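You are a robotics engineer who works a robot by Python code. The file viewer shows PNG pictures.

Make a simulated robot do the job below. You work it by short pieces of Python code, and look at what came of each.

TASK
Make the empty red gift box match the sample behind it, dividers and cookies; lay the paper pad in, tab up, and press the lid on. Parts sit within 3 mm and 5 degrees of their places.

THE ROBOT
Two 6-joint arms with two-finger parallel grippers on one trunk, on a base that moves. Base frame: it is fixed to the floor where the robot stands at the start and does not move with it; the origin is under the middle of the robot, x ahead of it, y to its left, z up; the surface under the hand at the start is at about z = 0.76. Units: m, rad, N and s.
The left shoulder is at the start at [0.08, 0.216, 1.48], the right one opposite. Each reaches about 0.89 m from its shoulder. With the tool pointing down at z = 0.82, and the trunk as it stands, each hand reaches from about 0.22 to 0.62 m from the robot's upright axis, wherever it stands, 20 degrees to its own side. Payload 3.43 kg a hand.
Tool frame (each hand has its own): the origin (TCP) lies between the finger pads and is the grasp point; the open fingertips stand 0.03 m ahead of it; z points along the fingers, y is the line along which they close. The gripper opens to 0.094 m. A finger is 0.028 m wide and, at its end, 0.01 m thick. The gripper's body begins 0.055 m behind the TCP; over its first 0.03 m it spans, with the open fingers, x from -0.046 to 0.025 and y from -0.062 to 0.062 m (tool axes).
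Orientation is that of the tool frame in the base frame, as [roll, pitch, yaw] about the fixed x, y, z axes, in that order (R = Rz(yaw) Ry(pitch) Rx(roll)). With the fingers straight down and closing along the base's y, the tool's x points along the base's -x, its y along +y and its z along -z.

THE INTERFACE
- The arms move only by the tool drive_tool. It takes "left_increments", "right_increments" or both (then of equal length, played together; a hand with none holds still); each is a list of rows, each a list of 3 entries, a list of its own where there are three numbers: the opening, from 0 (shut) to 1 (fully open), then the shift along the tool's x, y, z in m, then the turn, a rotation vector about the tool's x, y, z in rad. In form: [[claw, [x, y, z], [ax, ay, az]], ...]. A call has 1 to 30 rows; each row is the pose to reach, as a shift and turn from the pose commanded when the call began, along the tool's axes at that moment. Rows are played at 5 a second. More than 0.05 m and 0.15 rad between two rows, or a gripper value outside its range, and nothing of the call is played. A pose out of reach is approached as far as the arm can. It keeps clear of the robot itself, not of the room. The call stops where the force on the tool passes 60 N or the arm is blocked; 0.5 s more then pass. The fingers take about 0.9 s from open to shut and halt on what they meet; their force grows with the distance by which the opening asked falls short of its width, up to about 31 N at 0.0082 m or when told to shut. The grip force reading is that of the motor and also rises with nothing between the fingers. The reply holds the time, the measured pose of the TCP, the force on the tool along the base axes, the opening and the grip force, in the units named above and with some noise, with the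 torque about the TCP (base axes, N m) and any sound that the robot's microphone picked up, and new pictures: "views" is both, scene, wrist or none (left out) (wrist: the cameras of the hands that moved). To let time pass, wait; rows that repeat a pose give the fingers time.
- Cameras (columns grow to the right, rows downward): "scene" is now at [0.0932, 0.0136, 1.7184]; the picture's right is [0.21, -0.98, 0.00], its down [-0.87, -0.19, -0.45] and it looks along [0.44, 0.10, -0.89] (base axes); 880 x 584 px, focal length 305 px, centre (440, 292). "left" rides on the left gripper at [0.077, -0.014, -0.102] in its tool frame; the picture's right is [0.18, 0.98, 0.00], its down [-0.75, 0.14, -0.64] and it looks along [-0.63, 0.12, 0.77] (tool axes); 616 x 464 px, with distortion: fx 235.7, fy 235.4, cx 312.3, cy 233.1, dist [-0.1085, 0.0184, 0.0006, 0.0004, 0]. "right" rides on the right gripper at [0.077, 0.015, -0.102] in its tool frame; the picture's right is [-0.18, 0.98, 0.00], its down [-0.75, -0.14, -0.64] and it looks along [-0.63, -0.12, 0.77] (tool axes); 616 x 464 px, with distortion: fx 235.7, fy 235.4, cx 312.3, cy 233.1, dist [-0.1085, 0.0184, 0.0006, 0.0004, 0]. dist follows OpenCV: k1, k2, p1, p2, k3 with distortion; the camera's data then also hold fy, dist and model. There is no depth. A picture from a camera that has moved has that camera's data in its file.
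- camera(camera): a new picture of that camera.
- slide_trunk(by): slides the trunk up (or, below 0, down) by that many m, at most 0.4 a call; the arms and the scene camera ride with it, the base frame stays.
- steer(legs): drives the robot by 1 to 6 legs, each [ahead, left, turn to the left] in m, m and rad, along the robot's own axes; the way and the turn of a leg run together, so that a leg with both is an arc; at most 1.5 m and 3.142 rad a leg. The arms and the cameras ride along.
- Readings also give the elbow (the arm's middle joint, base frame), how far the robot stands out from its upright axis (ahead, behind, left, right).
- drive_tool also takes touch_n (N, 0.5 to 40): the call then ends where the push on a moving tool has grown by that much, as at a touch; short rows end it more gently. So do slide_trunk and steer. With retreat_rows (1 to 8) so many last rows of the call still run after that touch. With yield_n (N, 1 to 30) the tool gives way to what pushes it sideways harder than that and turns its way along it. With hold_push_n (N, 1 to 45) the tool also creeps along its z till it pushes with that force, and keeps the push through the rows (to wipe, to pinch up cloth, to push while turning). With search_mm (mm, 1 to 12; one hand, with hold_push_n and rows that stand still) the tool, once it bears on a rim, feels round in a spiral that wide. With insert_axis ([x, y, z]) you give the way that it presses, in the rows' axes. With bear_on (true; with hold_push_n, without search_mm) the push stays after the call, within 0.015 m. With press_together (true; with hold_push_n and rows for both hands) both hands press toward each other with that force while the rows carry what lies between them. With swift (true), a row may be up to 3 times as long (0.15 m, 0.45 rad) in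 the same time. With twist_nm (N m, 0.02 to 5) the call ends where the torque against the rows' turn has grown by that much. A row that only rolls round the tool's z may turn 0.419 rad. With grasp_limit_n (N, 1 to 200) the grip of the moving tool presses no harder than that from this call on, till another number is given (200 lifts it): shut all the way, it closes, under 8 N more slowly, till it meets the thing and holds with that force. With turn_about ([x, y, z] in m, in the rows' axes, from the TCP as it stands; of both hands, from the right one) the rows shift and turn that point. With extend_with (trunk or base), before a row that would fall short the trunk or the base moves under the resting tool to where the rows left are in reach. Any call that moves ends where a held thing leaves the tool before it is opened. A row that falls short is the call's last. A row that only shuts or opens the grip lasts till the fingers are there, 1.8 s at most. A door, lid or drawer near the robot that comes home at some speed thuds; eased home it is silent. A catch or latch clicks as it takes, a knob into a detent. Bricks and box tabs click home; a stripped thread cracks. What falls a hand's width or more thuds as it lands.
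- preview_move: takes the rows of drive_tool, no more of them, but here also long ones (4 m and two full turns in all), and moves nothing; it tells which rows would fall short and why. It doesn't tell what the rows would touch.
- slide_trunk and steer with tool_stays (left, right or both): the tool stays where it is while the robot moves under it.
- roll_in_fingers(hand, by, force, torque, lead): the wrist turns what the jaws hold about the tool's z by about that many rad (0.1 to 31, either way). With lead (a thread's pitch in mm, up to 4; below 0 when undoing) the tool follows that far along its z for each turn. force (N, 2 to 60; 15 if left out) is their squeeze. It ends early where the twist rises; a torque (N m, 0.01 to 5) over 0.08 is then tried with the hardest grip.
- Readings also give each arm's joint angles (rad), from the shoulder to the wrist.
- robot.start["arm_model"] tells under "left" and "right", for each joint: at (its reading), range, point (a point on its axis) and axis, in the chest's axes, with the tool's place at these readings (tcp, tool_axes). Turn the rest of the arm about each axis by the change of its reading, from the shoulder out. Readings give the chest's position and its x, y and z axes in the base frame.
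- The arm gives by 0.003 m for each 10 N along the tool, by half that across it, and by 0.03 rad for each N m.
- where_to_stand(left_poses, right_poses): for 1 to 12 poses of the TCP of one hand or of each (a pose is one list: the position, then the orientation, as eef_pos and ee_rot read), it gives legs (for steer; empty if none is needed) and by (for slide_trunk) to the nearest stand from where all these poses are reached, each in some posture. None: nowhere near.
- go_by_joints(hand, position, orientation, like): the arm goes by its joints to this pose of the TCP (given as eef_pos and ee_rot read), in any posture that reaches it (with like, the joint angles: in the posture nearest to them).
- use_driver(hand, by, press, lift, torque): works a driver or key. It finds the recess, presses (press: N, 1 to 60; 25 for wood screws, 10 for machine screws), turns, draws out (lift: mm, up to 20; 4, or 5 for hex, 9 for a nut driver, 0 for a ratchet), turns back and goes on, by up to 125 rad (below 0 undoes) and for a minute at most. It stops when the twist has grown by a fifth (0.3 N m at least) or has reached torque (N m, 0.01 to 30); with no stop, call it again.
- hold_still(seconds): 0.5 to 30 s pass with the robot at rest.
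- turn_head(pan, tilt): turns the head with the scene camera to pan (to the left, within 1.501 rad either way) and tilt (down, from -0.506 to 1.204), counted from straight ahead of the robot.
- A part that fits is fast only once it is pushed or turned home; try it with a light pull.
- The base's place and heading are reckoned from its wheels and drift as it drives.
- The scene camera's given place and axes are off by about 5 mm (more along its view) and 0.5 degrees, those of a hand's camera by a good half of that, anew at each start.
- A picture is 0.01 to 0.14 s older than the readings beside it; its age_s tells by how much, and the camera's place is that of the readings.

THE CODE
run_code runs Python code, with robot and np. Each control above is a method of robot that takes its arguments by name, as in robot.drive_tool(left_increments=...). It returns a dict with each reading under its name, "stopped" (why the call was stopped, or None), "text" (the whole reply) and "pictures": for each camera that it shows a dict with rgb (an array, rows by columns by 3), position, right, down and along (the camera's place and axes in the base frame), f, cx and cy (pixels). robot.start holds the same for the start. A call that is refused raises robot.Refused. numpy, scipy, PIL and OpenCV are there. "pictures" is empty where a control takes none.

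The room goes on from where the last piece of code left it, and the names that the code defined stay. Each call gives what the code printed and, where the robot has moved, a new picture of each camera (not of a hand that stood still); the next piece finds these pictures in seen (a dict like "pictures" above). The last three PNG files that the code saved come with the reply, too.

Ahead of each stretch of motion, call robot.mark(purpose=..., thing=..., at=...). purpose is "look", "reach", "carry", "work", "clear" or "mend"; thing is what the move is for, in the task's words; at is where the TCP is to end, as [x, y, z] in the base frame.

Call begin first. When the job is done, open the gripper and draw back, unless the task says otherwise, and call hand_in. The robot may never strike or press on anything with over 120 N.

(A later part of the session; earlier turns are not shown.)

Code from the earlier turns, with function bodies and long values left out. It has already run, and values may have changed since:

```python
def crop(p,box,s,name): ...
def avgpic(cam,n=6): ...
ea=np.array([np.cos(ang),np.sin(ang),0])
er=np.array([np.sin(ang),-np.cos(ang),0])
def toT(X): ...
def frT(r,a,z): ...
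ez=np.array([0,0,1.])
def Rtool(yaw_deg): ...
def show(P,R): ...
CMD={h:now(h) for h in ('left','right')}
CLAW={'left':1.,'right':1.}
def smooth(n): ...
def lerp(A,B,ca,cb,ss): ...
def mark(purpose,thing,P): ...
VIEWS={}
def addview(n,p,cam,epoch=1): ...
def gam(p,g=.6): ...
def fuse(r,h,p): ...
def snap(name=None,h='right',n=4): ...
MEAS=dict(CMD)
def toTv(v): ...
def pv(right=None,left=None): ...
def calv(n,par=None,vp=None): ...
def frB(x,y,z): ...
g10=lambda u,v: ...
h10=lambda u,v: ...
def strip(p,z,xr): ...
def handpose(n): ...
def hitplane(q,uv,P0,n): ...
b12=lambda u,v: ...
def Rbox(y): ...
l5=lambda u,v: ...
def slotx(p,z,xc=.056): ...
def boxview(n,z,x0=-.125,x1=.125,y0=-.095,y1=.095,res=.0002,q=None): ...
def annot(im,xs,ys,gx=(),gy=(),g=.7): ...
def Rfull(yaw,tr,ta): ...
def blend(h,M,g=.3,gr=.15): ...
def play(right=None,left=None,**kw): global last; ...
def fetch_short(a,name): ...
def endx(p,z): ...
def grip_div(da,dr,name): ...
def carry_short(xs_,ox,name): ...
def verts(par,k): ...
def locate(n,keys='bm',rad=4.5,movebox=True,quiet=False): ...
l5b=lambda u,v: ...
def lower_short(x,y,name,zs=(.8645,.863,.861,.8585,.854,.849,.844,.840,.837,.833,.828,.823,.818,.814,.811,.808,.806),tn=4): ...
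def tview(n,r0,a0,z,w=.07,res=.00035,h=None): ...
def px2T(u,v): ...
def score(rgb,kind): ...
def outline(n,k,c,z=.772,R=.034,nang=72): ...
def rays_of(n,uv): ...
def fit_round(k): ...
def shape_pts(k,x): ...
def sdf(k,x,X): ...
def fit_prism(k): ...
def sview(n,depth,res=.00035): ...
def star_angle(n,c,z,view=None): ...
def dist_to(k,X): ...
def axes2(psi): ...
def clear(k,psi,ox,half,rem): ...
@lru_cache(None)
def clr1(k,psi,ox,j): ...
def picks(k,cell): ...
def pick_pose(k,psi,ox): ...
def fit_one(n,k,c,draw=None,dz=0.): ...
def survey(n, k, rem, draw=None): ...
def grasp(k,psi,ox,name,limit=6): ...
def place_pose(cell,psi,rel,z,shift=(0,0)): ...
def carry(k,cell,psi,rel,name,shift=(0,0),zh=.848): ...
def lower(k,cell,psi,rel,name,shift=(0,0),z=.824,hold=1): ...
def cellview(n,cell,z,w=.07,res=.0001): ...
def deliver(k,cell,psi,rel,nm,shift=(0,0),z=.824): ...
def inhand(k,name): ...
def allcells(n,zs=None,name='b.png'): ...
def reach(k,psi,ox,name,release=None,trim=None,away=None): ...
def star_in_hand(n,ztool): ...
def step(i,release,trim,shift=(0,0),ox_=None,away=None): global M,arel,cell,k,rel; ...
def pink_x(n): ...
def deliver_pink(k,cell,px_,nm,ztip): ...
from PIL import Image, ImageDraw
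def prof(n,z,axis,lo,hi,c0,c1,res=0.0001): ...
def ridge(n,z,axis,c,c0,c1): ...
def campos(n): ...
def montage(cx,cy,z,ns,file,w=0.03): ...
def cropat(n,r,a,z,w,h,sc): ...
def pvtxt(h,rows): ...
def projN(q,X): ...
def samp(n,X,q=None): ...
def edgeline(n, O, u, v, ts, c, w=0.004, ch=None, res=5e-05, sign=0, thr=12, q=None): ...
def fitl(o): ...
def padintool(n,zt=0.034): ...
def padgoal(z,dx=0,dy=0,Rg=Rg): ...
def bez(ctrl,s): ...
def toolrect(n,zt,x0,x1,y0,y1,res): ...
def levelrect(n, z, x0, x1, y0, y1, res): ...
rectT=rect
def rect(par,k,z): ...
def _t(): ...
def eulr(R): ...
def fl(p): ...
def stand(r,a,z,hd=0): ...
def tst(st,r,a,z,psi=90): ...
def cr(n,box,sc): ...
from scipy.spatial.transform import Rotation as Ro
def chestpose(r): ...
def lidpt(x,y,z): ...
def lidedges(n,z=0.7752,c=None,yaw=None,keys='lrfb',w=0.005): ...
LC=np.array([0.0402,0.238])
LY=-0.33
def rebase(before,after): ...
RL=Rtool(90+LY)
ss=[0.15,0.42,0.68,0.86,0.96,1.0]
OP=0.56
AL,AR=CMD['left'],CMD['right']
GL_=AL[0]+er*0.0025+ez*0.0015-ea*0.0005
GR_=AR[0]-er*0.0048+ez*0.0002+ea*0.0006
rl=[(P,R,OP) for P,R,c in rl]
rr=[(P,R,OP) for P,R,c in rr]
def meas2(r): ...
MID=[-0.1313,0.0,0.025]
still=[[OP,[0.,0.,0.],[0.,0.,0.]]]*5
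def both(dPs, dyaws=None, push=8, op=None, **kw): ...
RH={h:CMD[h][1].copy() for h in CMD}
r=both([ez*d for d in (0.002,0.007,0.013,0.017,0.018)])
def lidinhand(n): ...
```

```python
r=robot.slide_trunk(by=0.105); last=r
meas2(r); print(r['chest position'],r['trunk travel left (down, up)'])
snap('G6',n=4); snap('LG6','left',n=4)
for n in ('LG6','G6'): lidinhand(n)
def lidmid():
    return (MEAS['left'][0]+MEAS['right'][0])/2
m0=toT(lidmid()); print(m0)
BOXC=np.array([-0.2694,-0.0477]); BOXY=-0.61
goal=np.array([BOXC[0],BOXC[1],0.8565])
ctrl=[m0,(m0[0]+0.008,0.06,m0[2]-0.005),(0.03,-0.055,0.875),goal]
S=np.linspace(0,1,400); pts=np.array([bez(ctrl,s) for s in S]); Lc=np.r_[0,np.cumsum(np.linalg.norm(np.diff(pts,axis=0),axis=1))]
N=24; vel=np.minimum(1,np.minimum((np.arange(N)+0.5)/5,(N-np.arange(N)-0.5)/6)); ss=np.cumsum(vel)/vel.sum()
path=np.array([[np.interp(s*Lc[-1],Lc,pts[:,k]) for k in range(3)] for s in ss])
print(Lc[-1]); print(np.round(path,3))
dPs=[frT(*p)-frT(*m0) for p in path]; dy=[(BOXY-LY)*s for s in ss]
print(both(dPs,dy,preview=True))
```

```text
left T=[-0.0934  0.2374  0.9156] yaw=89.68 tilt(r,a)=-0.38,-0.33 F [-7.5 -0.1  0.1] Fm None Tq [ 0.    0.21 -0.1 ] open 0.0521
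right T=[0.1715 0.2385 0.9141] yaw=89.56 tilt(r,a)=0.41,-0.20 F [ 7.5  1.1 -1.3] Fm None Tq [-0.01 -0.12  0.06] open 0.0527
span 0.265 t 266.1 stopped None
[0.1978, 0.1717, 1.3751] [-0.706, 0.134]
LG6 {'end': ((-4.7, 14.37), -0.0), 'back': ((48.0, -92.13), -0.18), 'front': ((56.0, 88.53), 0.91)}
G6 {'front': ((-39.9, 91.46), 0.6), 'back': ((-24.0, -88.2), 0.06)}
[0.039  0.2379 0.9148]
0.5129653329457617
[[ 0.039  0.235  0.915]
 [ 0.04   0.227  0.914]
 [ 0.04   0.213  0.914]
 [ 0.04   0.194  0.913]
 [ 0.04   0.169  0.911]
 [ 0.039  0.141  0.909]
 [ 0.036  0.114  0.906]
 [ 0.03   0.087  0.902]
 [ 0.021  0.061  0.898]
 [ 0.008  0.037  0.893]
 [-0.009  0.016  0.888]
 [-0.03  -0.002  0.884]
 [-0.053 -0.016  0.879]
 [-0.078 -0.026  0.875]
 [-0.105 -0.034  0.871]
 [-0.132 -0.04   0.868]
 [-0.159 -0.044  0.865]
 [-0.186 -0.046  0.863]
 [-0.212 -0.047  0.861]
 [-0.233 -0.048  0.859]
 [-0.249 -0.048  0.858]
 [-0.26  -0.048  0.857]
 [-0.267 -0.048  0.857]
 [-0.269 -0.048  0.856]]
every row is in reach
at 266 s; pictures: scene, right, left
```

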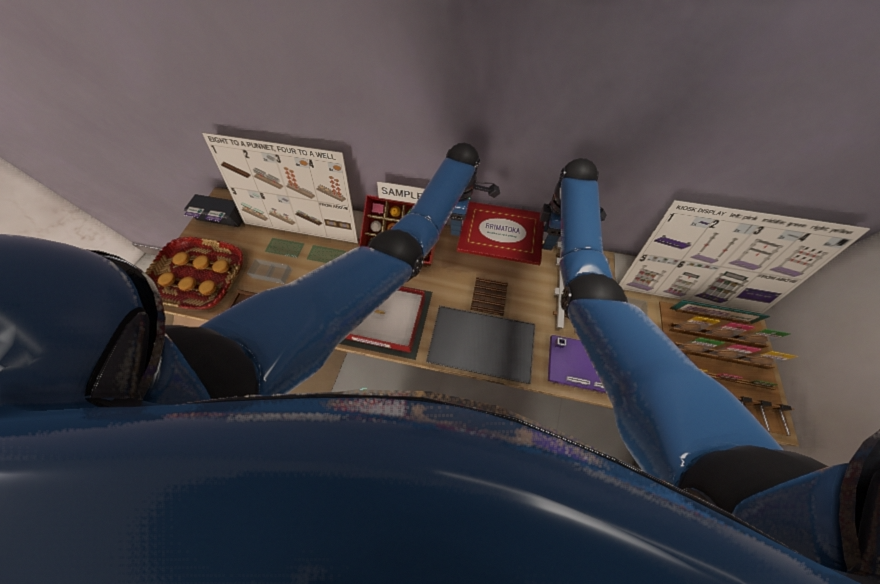

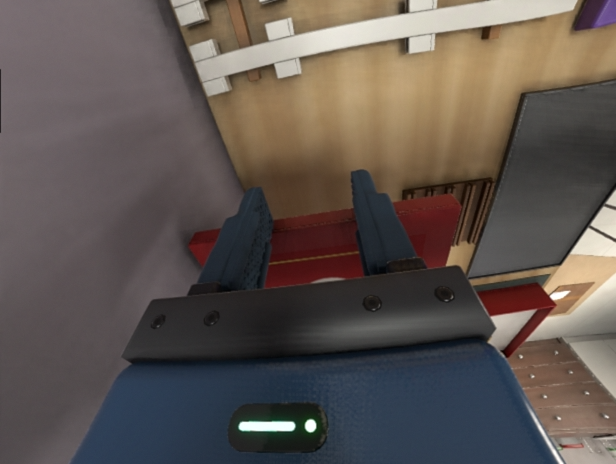

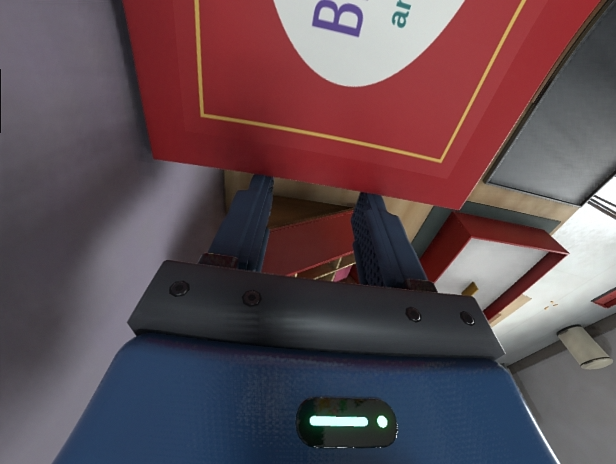

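```python
N=30; vel=np.minimum(1,np.minimum((np.arange(N)+0.4)/6,(N-np.arange(N)-0.7)/7)); ss=np.cumsum(vel)/vel.sum()
path=np.array([[np.interp(s*Lc[-1],Lc,pts[:,k]) for k in range(3)] for s in ss])
dPs=[frT(*p)-frT(*m0) for p in path]; dy=[(BOXY-(-0.45))*s for s in ss]
print(both(dPs,dy,preview=True))
r=both(dPs,dy,push=12)
for h in RH: RH[h]=Ro.from_rotvec(ez*np.radians(dy[-1])).as_matrix()@RH[h]
snap('G7',n=8); snap('LG7','left',n=8); Sn=avgpic('scene',10); addview('SG7',Sn,'scene')
for n in ('LG7','G7'): lidinhand(n)
print(toT(lidmid()))
Image.fromarray(gam(VIEWS['G7'],.7)['rgb'].astype(np.uint8)).crop((130,90,530,300)).resize((1600,840),Image.BICUBIC).save('a.png')
crop(gam(Sn,.7),(310,255,450,370),8,'b.png')
```

```text
every row is in reach
left T=[-0.3617 -0.0481  0.8578] yaw=89.74 tilt(r,a)=-0.01,-0.19 F [-0.3 -0.   0.3] Fm None Tq [ 0.02  0.04 -0.01] open 0.0521
right T=[-0.1774 -0.0464  0.8572] yaw=89.54 tilt(r,a)=-0.02,-0.06 F [0.8 0.7 0.6] Fm None Tq [ 0.01  0.01 -0.01] open 0.0527
span 0.1843 t 272.6 stopped None
LG7 {'end': None, 'back': None, 'front': None}
G7 {'front': None, 'back': None}
[-0.2696 -0.0472  0.8575]
at 273 s; pictures: scene, right, left, a.png, b.png
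```

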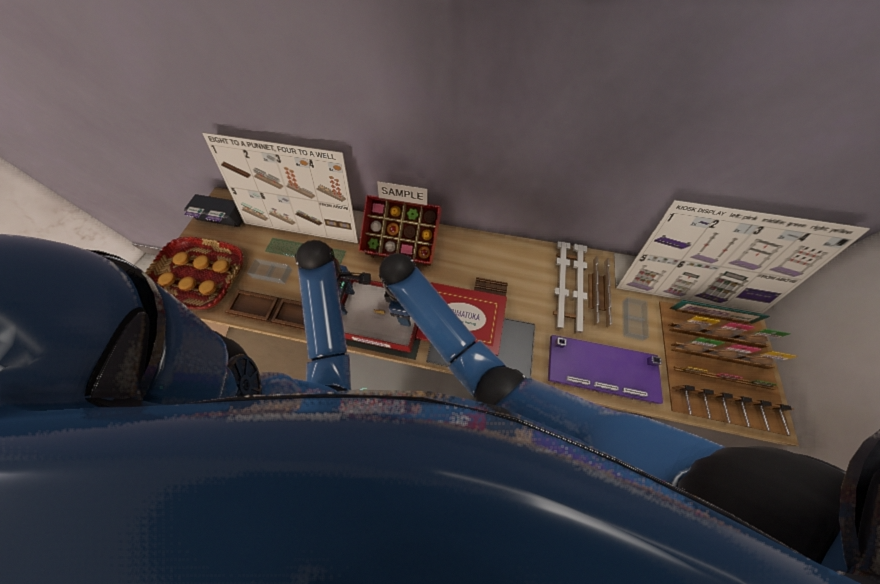

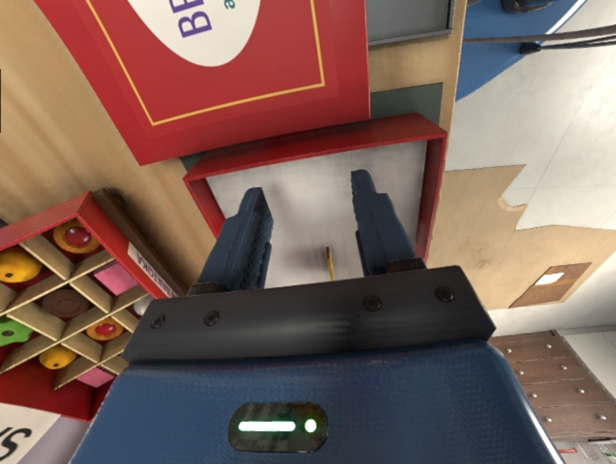

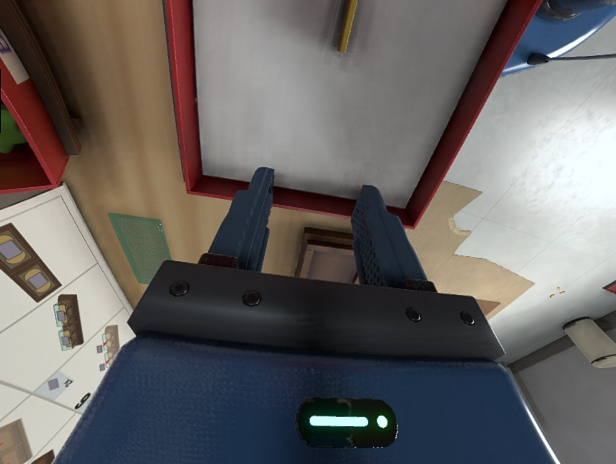

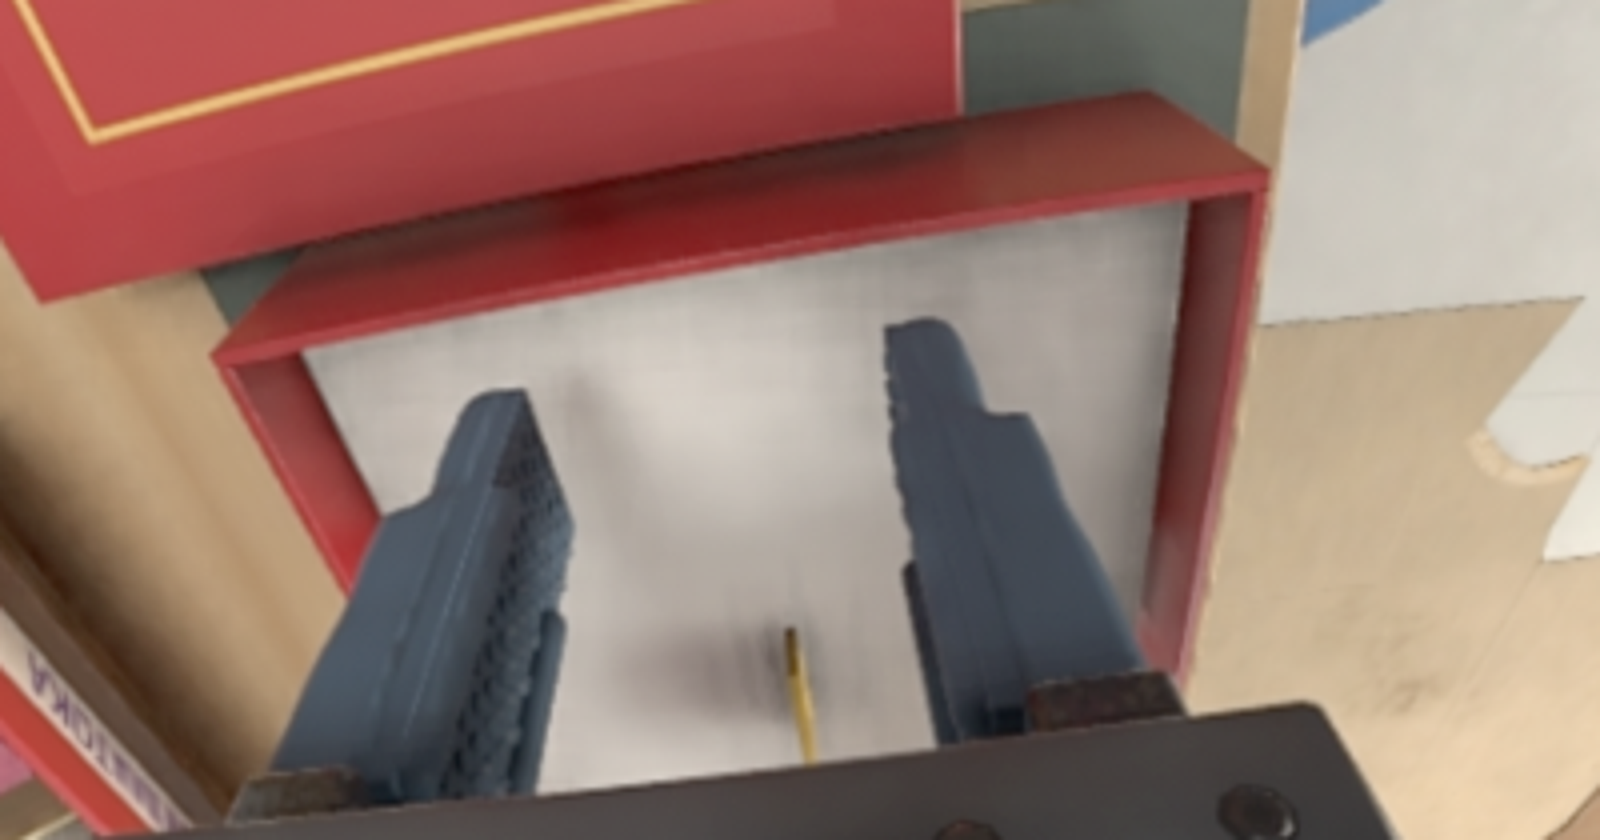

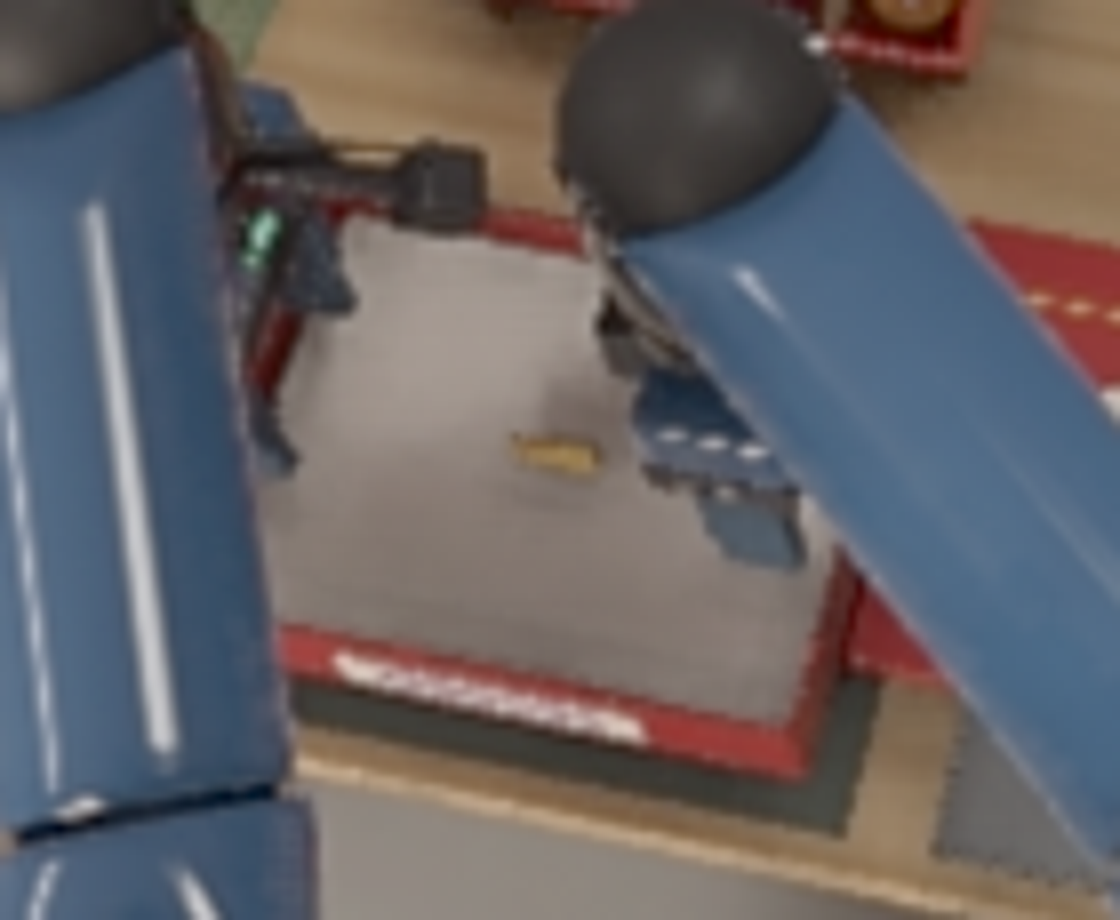

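```python
print(last['text'])
Image.fromarray(rectT('SG7',0.78,-0.45,0.25,-0.2,0.35,0.0005)).save('a.png')
Image.fromarray(rectT('SG0',0.78,-0.45,0.25,-0.2,0.35,0.0005)).save('b.png')
Image.fromarray(rectT('G7',0.7752,-0.22,-0.02,-0.17,0.12,0.0002)).save('c.png')
print(toT(np.array(calv('G7')['position'])))
```

```text
time: 272.6
left_eef_pos: [0.6885, 0.353, 0.8572]
left_ee_rot: [3.138, 0.0, -1.952]
left_wrist_force: [0.1, 0.3, 0.3]
left_ft_torque: [0.03, -0.03, -0.01]
left_opening: 0.0521
left_gripper_force: 0.1
left_joint angles: [0.408, -0.04, 0.0, 1.89, -0.002, -1.854, 1.159]
left_elbow: [0.372, 0.3446, 1.0122]
right_eef_pos: [0.6215, 0.1825, 0.8565]
right_ee_rot: [3.141, 0.0, -1.955]
right_wrist_force: [0.4, -1.0, 0.6]
right_ft_torque: [0.01, -0.01, -0.01]
right_opening: 0.0527
right_gripper_force: 0.0
right_joint angles: [-0.887, 0.394, 0.0, 1.321, 0.0, -1.714, -0.679]
right_elbow: [0.3434, 0.0281, 1.0537]
left joints allow a turn about the tool's z of: [4.014, -1.745]
right joints allow a turn about the tool's z of: [3.665, -2.269]
trunk travel left (down, up): [-0.706, 0.134]
robot x, y, heading: [0.1969, 0.1714, -0.378]
stands out: [0.445, 0.38, 0.4, 0.358]
chest position: [0.1974, 0.1722, 1.3744]
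chest axes: [[0.9297, -0.3684, -0.0001], [0.3684, 0.9297, 0.0], [0.0001, 0.0, 1.0]]
head pan, tilt: [0.213, 1.107]
[-0.101  -0.0633  0.9548]
at 273 s; pictures: a.png, b.png, c.png
```

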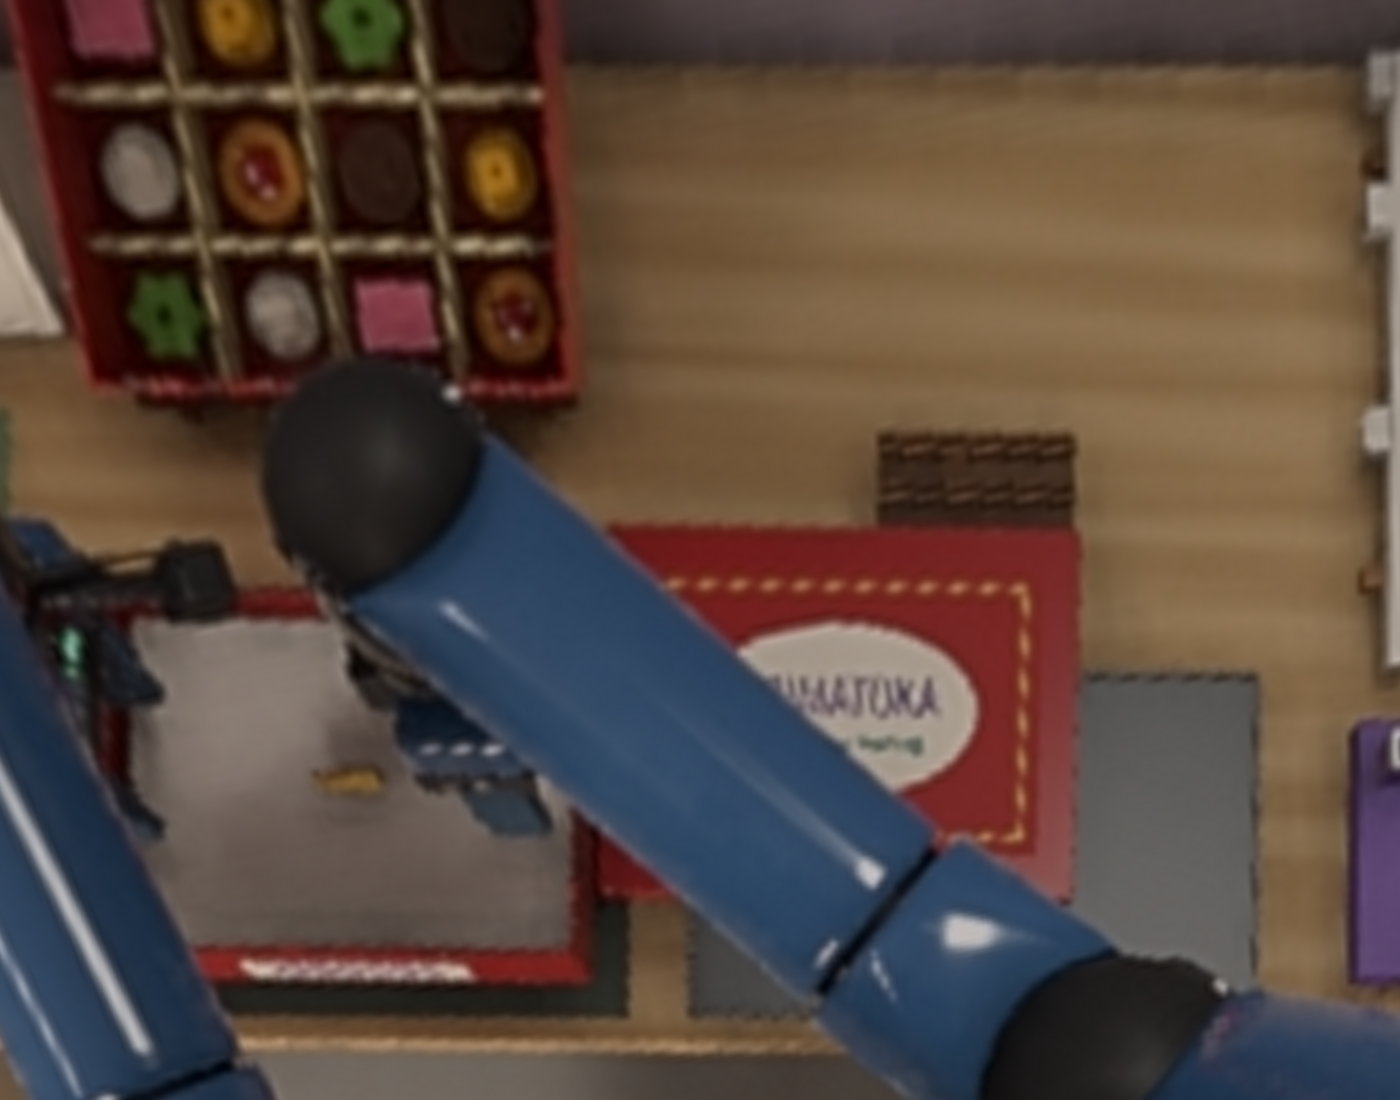

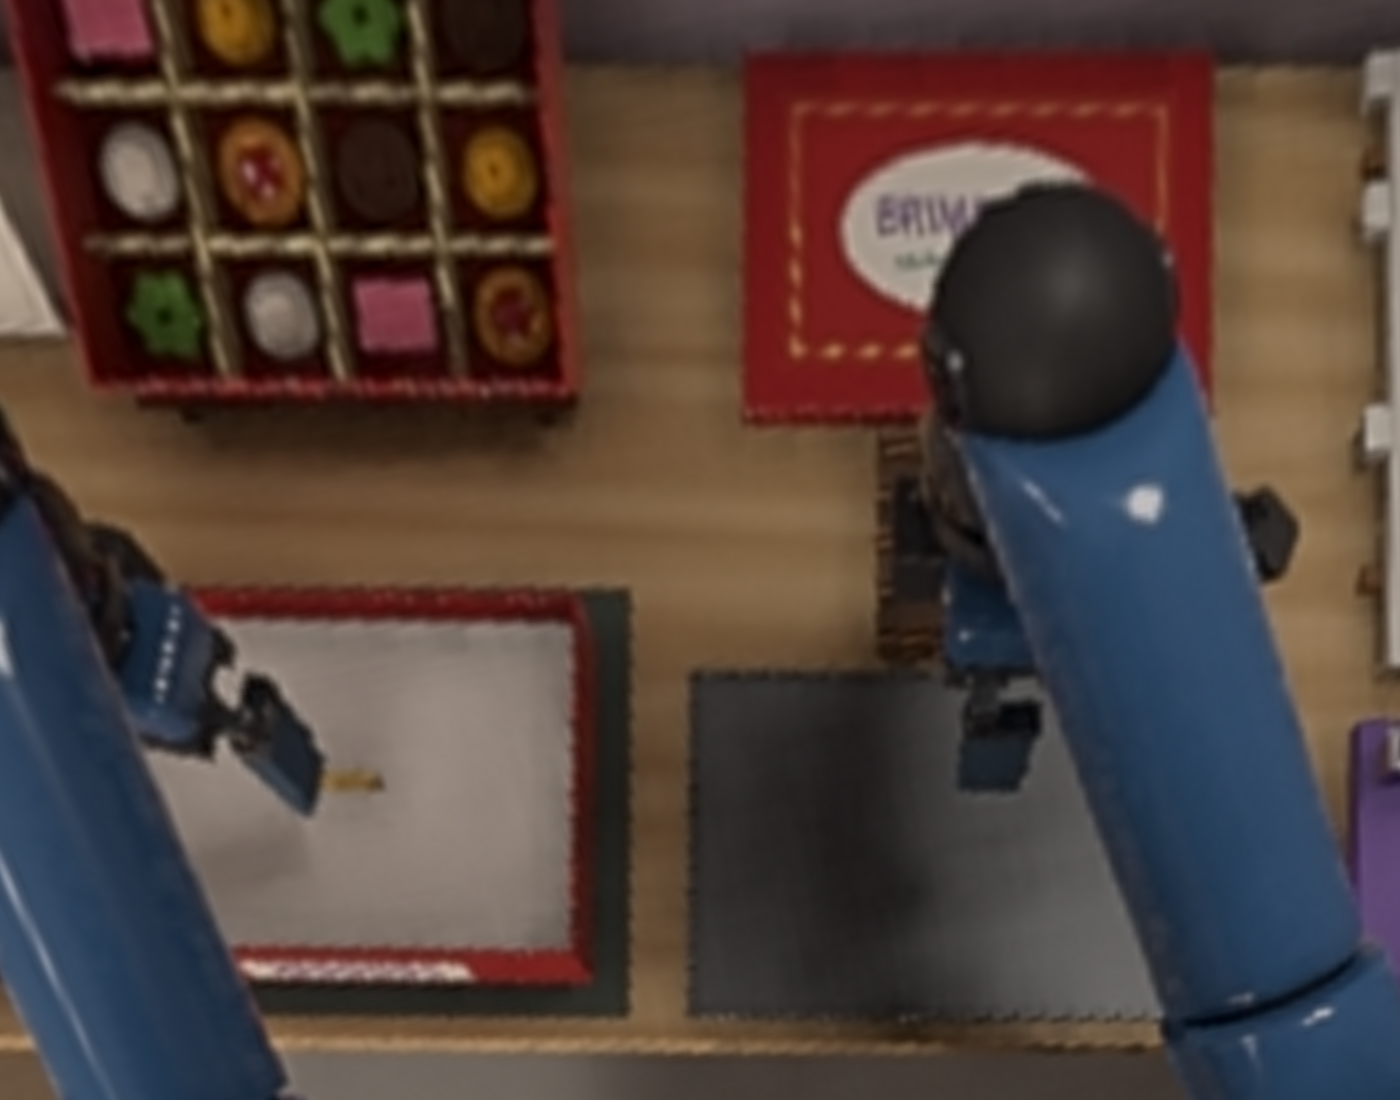

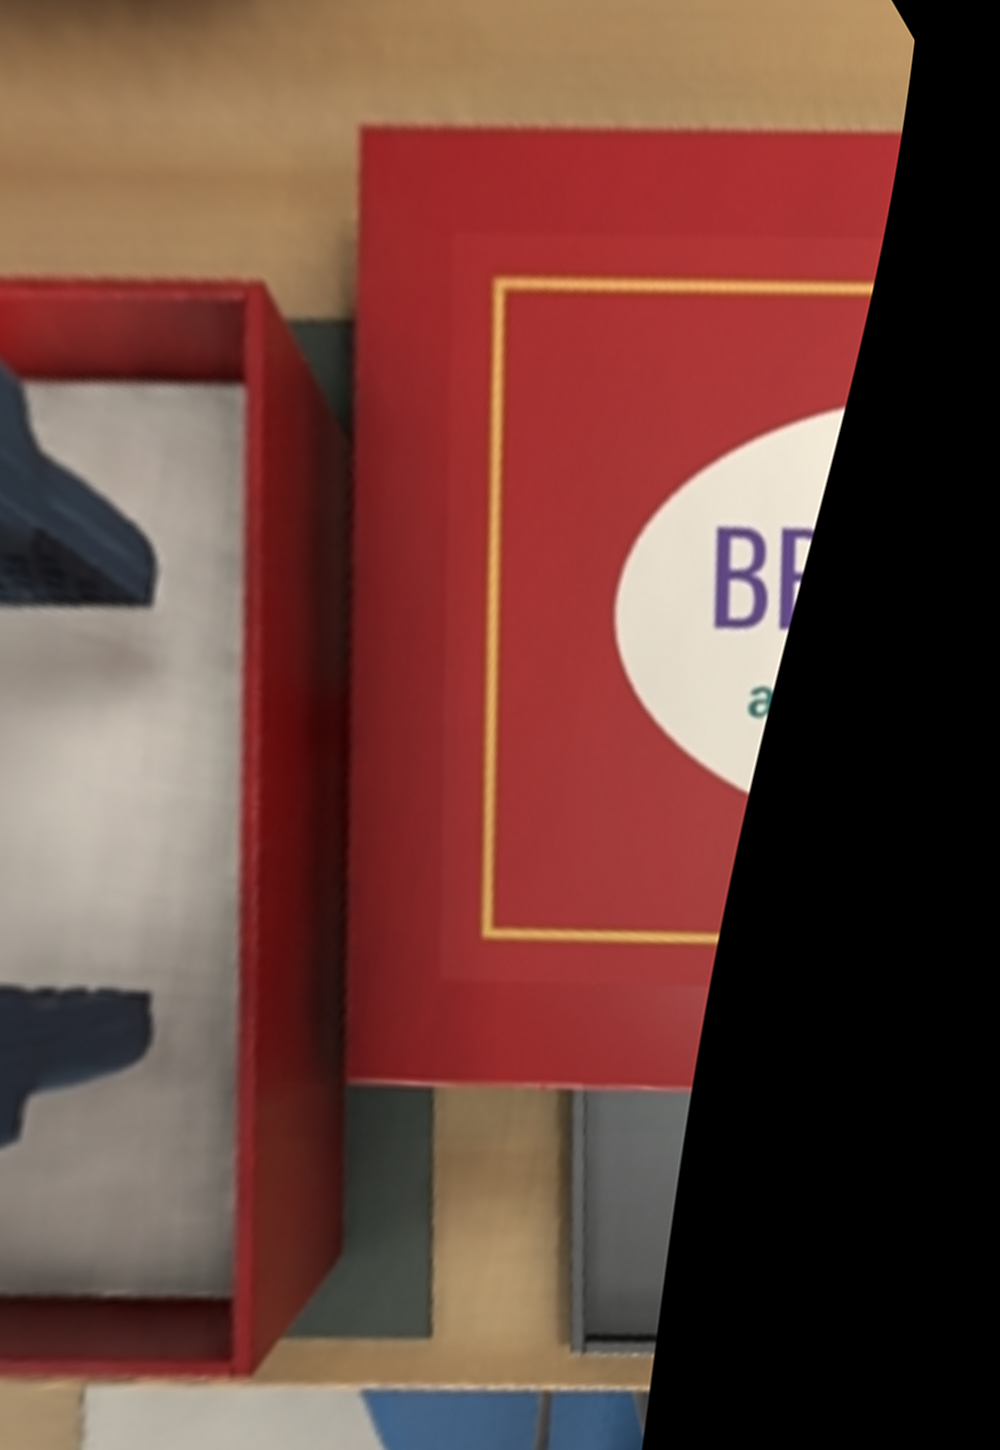

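```python
from scipy.optimize import least_squares
from scipy.ndimage import gaussian_filter1d
# lid model: outer top edges, gold frame (ridge lines), in the lid's own axes (x right, y back, z up; origin = middle of the top)
def ridgeline(n,Oc,u,v,ts,c,w=0.004,res=0.00005,q=None):
    s=np.arange(c-w,c+w,res); out=[]
    for t in ts:
        X=Oc[None,None,:]+u[None,None,:]*(t+np.linspace(-0.002,0.002,9))[:,None,None]+v[None,None,:]*s[None,:,None]
        im,ok=samp(n,X,q)
        if not ok.all(): continue
        p=im.mean(0); g=gaussian_filter1d(p[:,1],3)
        if min(p[3,0]-p[3,2],p[-4,0]-p[-4,2])<15 or max(p[3,1]/p[3,0],p[-4,1]/p[-4,0])>0.55: continue
        base=np.linspace(g[:10].mean(),g[-10:].mean(),len(g)); g=g-base
        if g.max()<6: continue
        wg=np.clip(g-0.4*g.max(),0,None); out.append((t,(s*wg).sum()/wg.sum()))
    return np.array(out)
def _t():
  for n in ('G0','LG1','G1','LG2'):
    c=frT(LC[0],LC[1],0.7752); t=np.radians(LY); u=er*np.cos(t)+ea*np.sin(t); v=np.cross(ez,u)
    o=[fitl(ridgeline(n,c,v,u,np.arange(-0.055,0.056,0.005),s*0.091,w=0.006)) for s in (-1,1)]+[fitl(ridgeline(n,c,u,v,np.arange(-0.085,0.086,0.005),s*0.0607,w=0.006)) for s in (-1,1)]
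    print(n,[x and (float(x['mid'][0]),float(x['mid'][1]),float(x['deg']),x['n']) for x in o])
_t()
```

```text
G0 [(-0.0, -91.22, 0.09, 23), (-17.5, 90.6, -0.02, 16), (0.0, -62.22, -0.1, 35), (-0.6, 58.87, -0.18, 26)]
LG1 [(-0.0, -91.33, 0.05, 23), None, (-50.0, -60.57, -0.15, 15), (-62.5, 61.1, -0.14, 10)]
G1 [(-0.0, -92.54, 0.16, 23), (-0.0, 90.54, 0.06, 23), (0.0, -61.35, 0.01, 35), (0.0, 60.65, 0.01, 35)]
LG2 [(-0.0, -92.28, 0.04, 23), None, (-57.5, -61.2, -0.15, 12), (-70.0, 60.77, -0.09, 7)]
at 273 s; pictures: none, as the robot has not moved
```

```python
LL,LW,GX,GY=0.1180,0.0898,0.0913,0.0609
TM=np.stack([er,ea,ez],1)
def lidframe(p):
    return frT(*p[:3]),TM@Ro.from_euler('xyz',np.radians(p[3:6])).as_matrix()   # rx (back up +), ry (right down +), yaw
def lidobs(n,p,w=0.004,use='gold,edge',sides='lrfb',q=None):
    c,Rl=lidframe(p); u,v=Rl[:,0],Rl[:,1]; obs=[]
    spec={'l':(v,u,-1,0),'r':(v,u,1,0),'f':(u,v,-1,1),'b':(u,v,1,1)}
    for k in sides:
        a_,b_,sg,ax=spec[k]
        if 'gold' in use:
            hl=(GY if ax==0 else GX)-0.005; nom=sg*(GX if ax==0 else GY)
            o=ridgeline(n,c,a_,b_,np.arange(-hl,hl,0.005),nom,w=w,q=q)
            for t,s in o: obs.append((n,'g'+k,c+a_*t+b_*s,ax,nom))
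        if 'edge' in use:
            hl=(LW if ax==0 else LL)-0.004; nom=sg*(LL if ax==0 else LW)
            cam=np.array((q or calv(n))['position'])
            if sg*((cam-c)@b_)<abs(nom):   # silhouette edges only
                o=edgeline(n,c,a_,b_,np.arange(-hl,hl,0.005),nom,w=w,ch=(1,-1,0),sign=-sg,thr=25,q=q)
                for t,s in o: obs.append((n,'e'+k,c+a_*t+b_*s,ax,nom))
    return obs
def lidfit(views,p0,ws=(0.008,0.004,0.003),sig=None,quiet=False,**kw):
    p=np.array(p0,float); sig=np.array([0.02,0.02,0.02,5,5,5]) if sig is None else np.array(sig)
    for w in ws:
        obs=[]
        for n in views: obs+=lidobs(n,p,max(w,0.006) if VIEWS[n]['cam']=='scene' else w,**kw)
        cams={n:np.array(calv(n)['position']) for n in views}
        C=np.array([cams[o[0]] for o in obs]); D=np.array([o[2] for o in obs])-C; AX=np.array([o[3] for o in obs]); NOM=np.array([o[4] for o in obs])
        SG=np.array([0.0015 if VIEWS[o[0]]['cam']=='scene' else 0.0002 for o in obs])
        def res(pp,raw=False):
            c,Rl=lidframe(pp); t=((c-C)@Rl[:,2])/(D@Rl[:,2]); X=(C+D*t[:,None]-c)@Rl
            e=X[np.arange(len(X)),AX]-NOM
            return e if raw else np.r_[e/SG,(pp-np.array(p0))/sig]
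        p=least_squares(res,p,loss='soft_l1',x_scale=[1e-3]*3+[0.2]*3).x
    e=res(p,True)*1000
    if not quiet:
        print('lid',np.round(p[:3],4),np.round(p[3:],2))
        print('  ',' '.join('%s.%s[%d]%.1f/%.1f'%(k[0],k[1],m.sum(),np.median(e[m]),1.5*np.median(np.abs(e[m]-np.median(e[m])))) for k in sorted({(o[0],o[1]) for o in obs}) for m in [np.array([(o[0],o[1])==k for o in obs])]))
    return p
p0=[-0.028,-0.006,0.786,2.0,0,-0.7]
pA=lidfit(['G7'],p0); pB=lidfit(['G7','SG7'],pA)
c,Rl=lidframe(pB)
for x,y in ((-LL,-LW),(LL,-LW),(LL,LW),(-LL,LW)): print(np.round(toT(c+Rl@np.array([x,y,0])),4))
print('check on table',); lidfit(['LG1'],[0.04,0.238,0.7752,0,0,-0.33]); lidfit(['G1'],[0.04,0.238,0.7752,0,0,-0.33]); lidfit(['LG3'],[0.04,0.238,0.7752,0,0,-0.33]);lidfit(['LG2'],[0.04,0.238,0.7752,0,0,-0.33])
```

```text
lid [-0.0289 -0.0073  0.7866] [ 0.75 -0.56 -1.11]
   G7.eb[19]-0.0/0.0 G7.ef[12]-0.0/0.1 G7.el[35]0.0/0.1 G7.gb[13]0.1/0.0 G7.gf[8]-0.0/0.1 G7.gl[23]-0.1/0.1
lid [-0.029  -0.0074  0.7865] [ 0.85 -0.58 -1.12]
   G7.eb[19]-0.0/0.1 G7.ef[12]-0.1/0.1 G7.el[35]0.0/0.1 G7.gb[13]0.1/0.0 G7.gf[8]0.0/0.1 G7.gl[23]-0.0/0.1 SG7.eb[45]-0.5/0.7 SG7.el[6]-0.6/1.7 SG7.er[35]-1.9/0.2 SG7.gb[34]0.1/0.5 SG7.gf[3]-1.0/0.1 SG7.gr[23]-1.7/0.7
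[-0.1487 -0.0948  0.784 ]
[ 0.0872 -0.0994  0.7864]
[0.0907 0.0801 0.789 ]
[-0.1452  0.0847  0.7866]
check on table
lid [0.0401 0.2382 0.7757] [ 0.08 -0.55 -0.41]
   LG1.eb[15]-0.0/0.1 LG1.ef[22]-0.0/0.2 LG1.el[35]-0.0/0.1 LG1.gb[10]-0.1/0.1 LG1.gf[15]0.1/0.0 LG1.gl[23]0.0/0.0
lid [0.0398 0.2376 0.776 ] [-0.38  0.11 -0.25]
   G1.eb[44]0.0/0.1 G1.ef[30]-0.3/0.4 G1.gb[35]-0.0/0.1 G1.gf[35]0.1/0.2 G1.gl[23]0.0/0.1 G1.gr[23]-0.0/0.1
code113:5: RuntimeWarning: overflow encountered in cast
  q=q or calv(n); uv=projN(q,X.reshape(-1,3)).reshape(X.shape[:-1]+(2,)).astype(np.float32)
lid [0.0396 0.2385 0.7759] [ 0.23 -0.38 -0.49]
   LG3.eb[12]-0.1/0.1 LG3.ef[19]0.0/0.1 LG3.el[35]0.0/0.0 LG3.gb[7]0.2/0.0 LG3.gf[12]-0.1/0.1 LG3.gl[23]-0.0/0.0
lid [0.0392 0.2376 0.7759] [ 0.16 -0.5  -0.43]
   LG2.eb[13]-0.0/0.1 LG2.ef[20]0.0/0.1 LG2.el[35]-0.0/0.0 LG2.gb[8]0.1/0.0 LG2.gf[13]-0.0/0.1 LG2.gl[23]0.0/0.0
at 273 s; pictures: none, as the robot has not moved
```

```python
for h in ('left','right'): CMD[h]=(MEAS[h][0].copy(),RH[h].copy()); CLAW[h]=OP; print(h,show(*CMD[h]))
pL=pB.copy()
def lp(x,y,z,p=None):
    p=pL if p is None else p; t=np.radians(p[5]); return frT(p[0]+np.cos(t)*x-np.sin(t)*y,p[1]+np.sin(t)*x+np.cos(t)*y,z)
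RL=Rtool(90-1.1)
YL,YR=0.070,0.027
GL_=lp(-LL-0.0138-0.0045,YL,0.856); GR_=lp(LL+0.0138+0.006,YR,0.846)
OPL=0.010/0.094
ss=smooth(10)
rl=lerp(CMD['left'],(GL_,RL),OP,OPL,ss); rr=lerp(CMD['right'],(GR_,RL),OP,1.0,ss)
rr=[(np.array([P[0],P[1],CMD['right'][0][2]+(GR_[2]-CMD['right'][0][2])*s**3]),R,c) for (P,R,c),s in zip(rr,ss)]
print(toT(GL_),toT(GR_)); ok=pv(right=rr,left=rl); print(ok)
mark('mend','lid',lp(LL+0.0138,YR,0.806))
r=play(right=rr,left=rl)
snap('H1',n=6); snap('LH1','left',n=6)
pL1=lidfit(['LH1'],pB); pR1=lidfit(['H1'],pB)
Image.fromarray(rectT('LH1',0.8134,-0.24,-0.08,-0.02,0.14,0.0002)).save('a.png')
Image.fromarray(rectT('H1',0.7866,0.02,0.18,-0.12,0.15,0.00025)).save('b.png')
```

```text
left T=[-0.3617 -0.0481  0.8578] yaw=89.51 tilt(r,a)=-0.00,0.00
right T=[-0.1774 -0.0464  0.8572] yaw=89.51 tilt(r,a)=-0.00,-0.00
[-0.1639  0.0653  0.856 ] [0.1093 0.0169 0.846 ]
True
right T=[0.1076 0.0153 0.8459] yaw=88.92 tilt(r,a)=0.02,-0.02 err(mm) [-1.7 -1.6 -0.1] open 0.0917 grip 0.0 F [-0.3 -0.   0.6] Tq [ 0.03 -0.01  0.01] t 275.1
left T=[-0.1648  0.0669  0.858 ] yaw=89.07 tilt(r,a)=-0.28,0.10 err(mm) [-0.9  1.6  2. ] open 0.0099 grip 0.1 F [-0.4 -0.4  0.8] Tq [-0.02  0.03  0.  ] t 275.1
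lid [-0.0311 -0.0067  0.7881] [ 2.04 -0.98 -1.45]
   LH1.ef[20]0.1/0.0 LH1.el[35]0.0/0.1 LH1.gb[11]0.0/0.0 LH1.gf[17]-0.1/0.1 LH1.gl[23]-0.0/0.0
lid [-0.0302 -0.007   0.7866] [ 1.26 -0.76 -1.16]
   H1.eb[17]0.0/0.1 H1.ef[7]0.0/0.1 H1.gb[14]0.0/0.0 H1.gr[18]-0.0/0.0
at 275 s; pictures: scene, right, left, a.png, b.png
```

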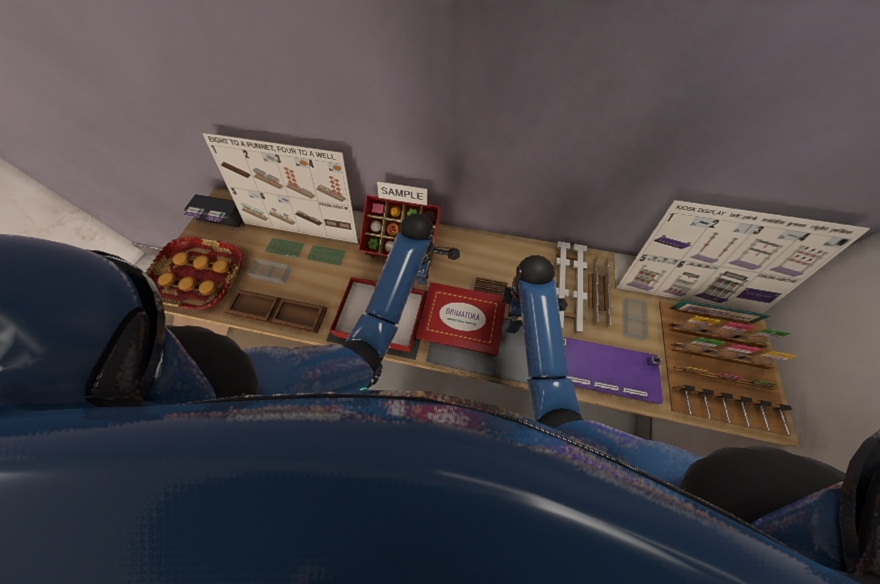

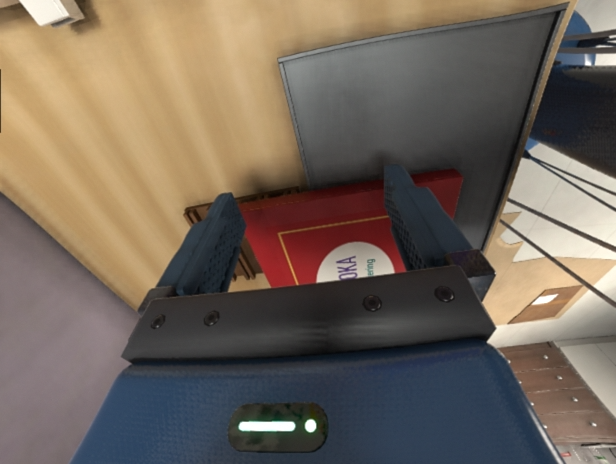

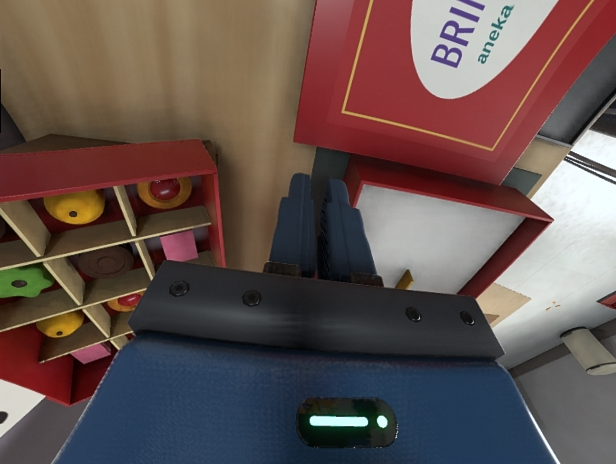

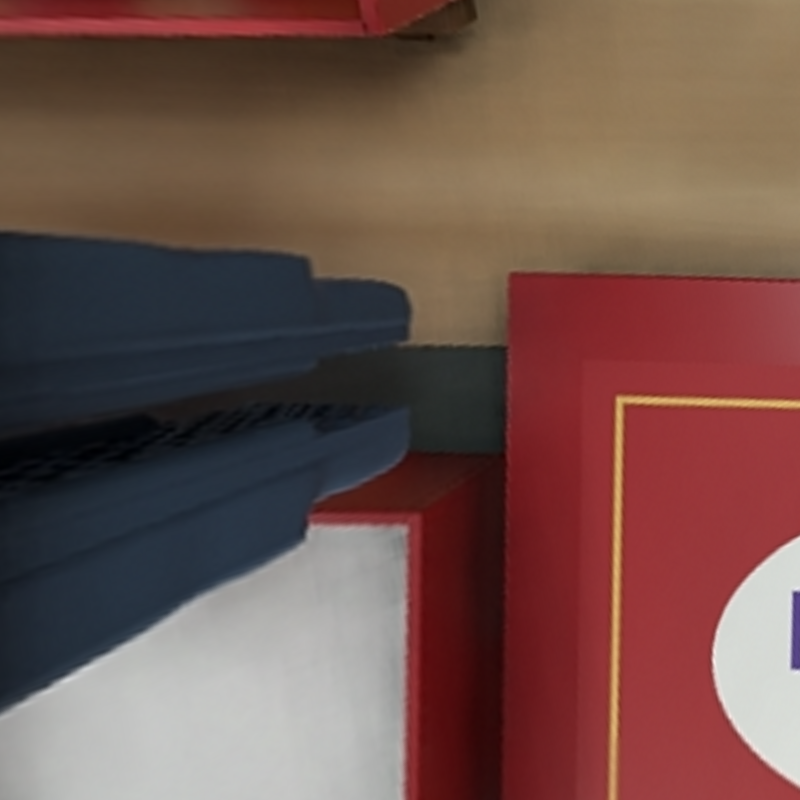

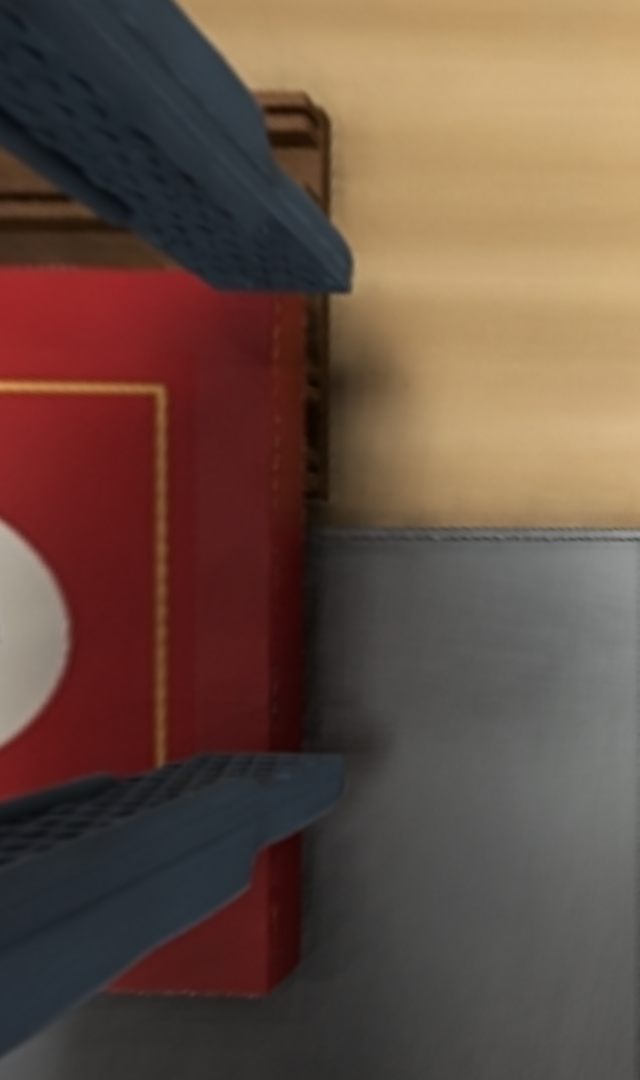

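```python
for h in ('left','right'): blend(h,MEAS[h],0.35,0.15)
pL=np.array([-0.0305,-0.0069,0.787,1.5,-0.6,-1.2])
RX=Ro.from_rotvec(er*np.radians(1.5)).as_matrix()
RL=RX@Rtool(90-1.2)
GL_=lp(-LL-0.0138-0.004,0.0695,0.8038); GR_=lp(LL+0.0138+0.0045,0.026,0.8060)
ss=[0.12,0.35,0.6,0.8,0.94,1.0]
rl=lerp(CMD['left'],(GL_,RL),OPL,OPL,ss); rr=lerp(CMD['right'],(GR_,RL),1.0,1.0,ss)
print(toT(GL_),toT(GR_),pv(right=rr,left=rl))
r=play(right=rr,left=rl,touch_n=4)
snap('H2',n=6); snap('LH2','left',n=6)
pL2=lidfit(['LH2'],pL)
for h in ('left','right'):
    P,R=MEAS[h][:2]; c,Rl=lidframe(pL)
    op=last[h+'_opening']/2+0.005
    print(h,[np.round(Rl.T@(P+R@np.array([0.0138 if h=='left' else -0.0138,s*op,0.0294])-c)*1000,1) for s in (-1,1)])
```

```text
[-0.1648  0.0654  0.8038] [0.1063 0.0162 0.806 ] True
right T=[0.1048 0.0165 0.8068] yaw=88.42 tilt(r,a)=-0.16,1.45 err(mm) [-1.5  0.2  0.8] open 0.0917 grip 0.0 F [ 0.3 -0.2 -0.3] Tq [-0.01 -0.    0.02] t 277.8
left T=[-0.1653  0.066   0.8032] yaw=88.61 tilt(r,a)=0.01,1.43 err(mm) [-0.5  0.5 -0.6] open 0.0099 grip 0.1 F [-0.9  0.5 -0.6] Tq [-0.01  0.03  0.01] t 277.8
lid [-0.0306 -0.0068  0.7875] [ 1.91 -1.1  -1.53]
   LH2.eb[13]0.1/0.1 LH2.ef[9]0.1/0.3 LH2.el[33]0.0/0.1 LH2.gb[9]-0.1/0.0 LH2.gf[1]-0.1/0.0 LH2.gl[22]-0.0/0.1
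left [array([-122.6,   80.3,  -13.8]), array([-122.7,   60.4,  -13.8])]
right [array([121.1,  77.6, -11.6]), array([120.4, -24.1, -11.5])]
at 278 s; pictures: scene, right, left
```

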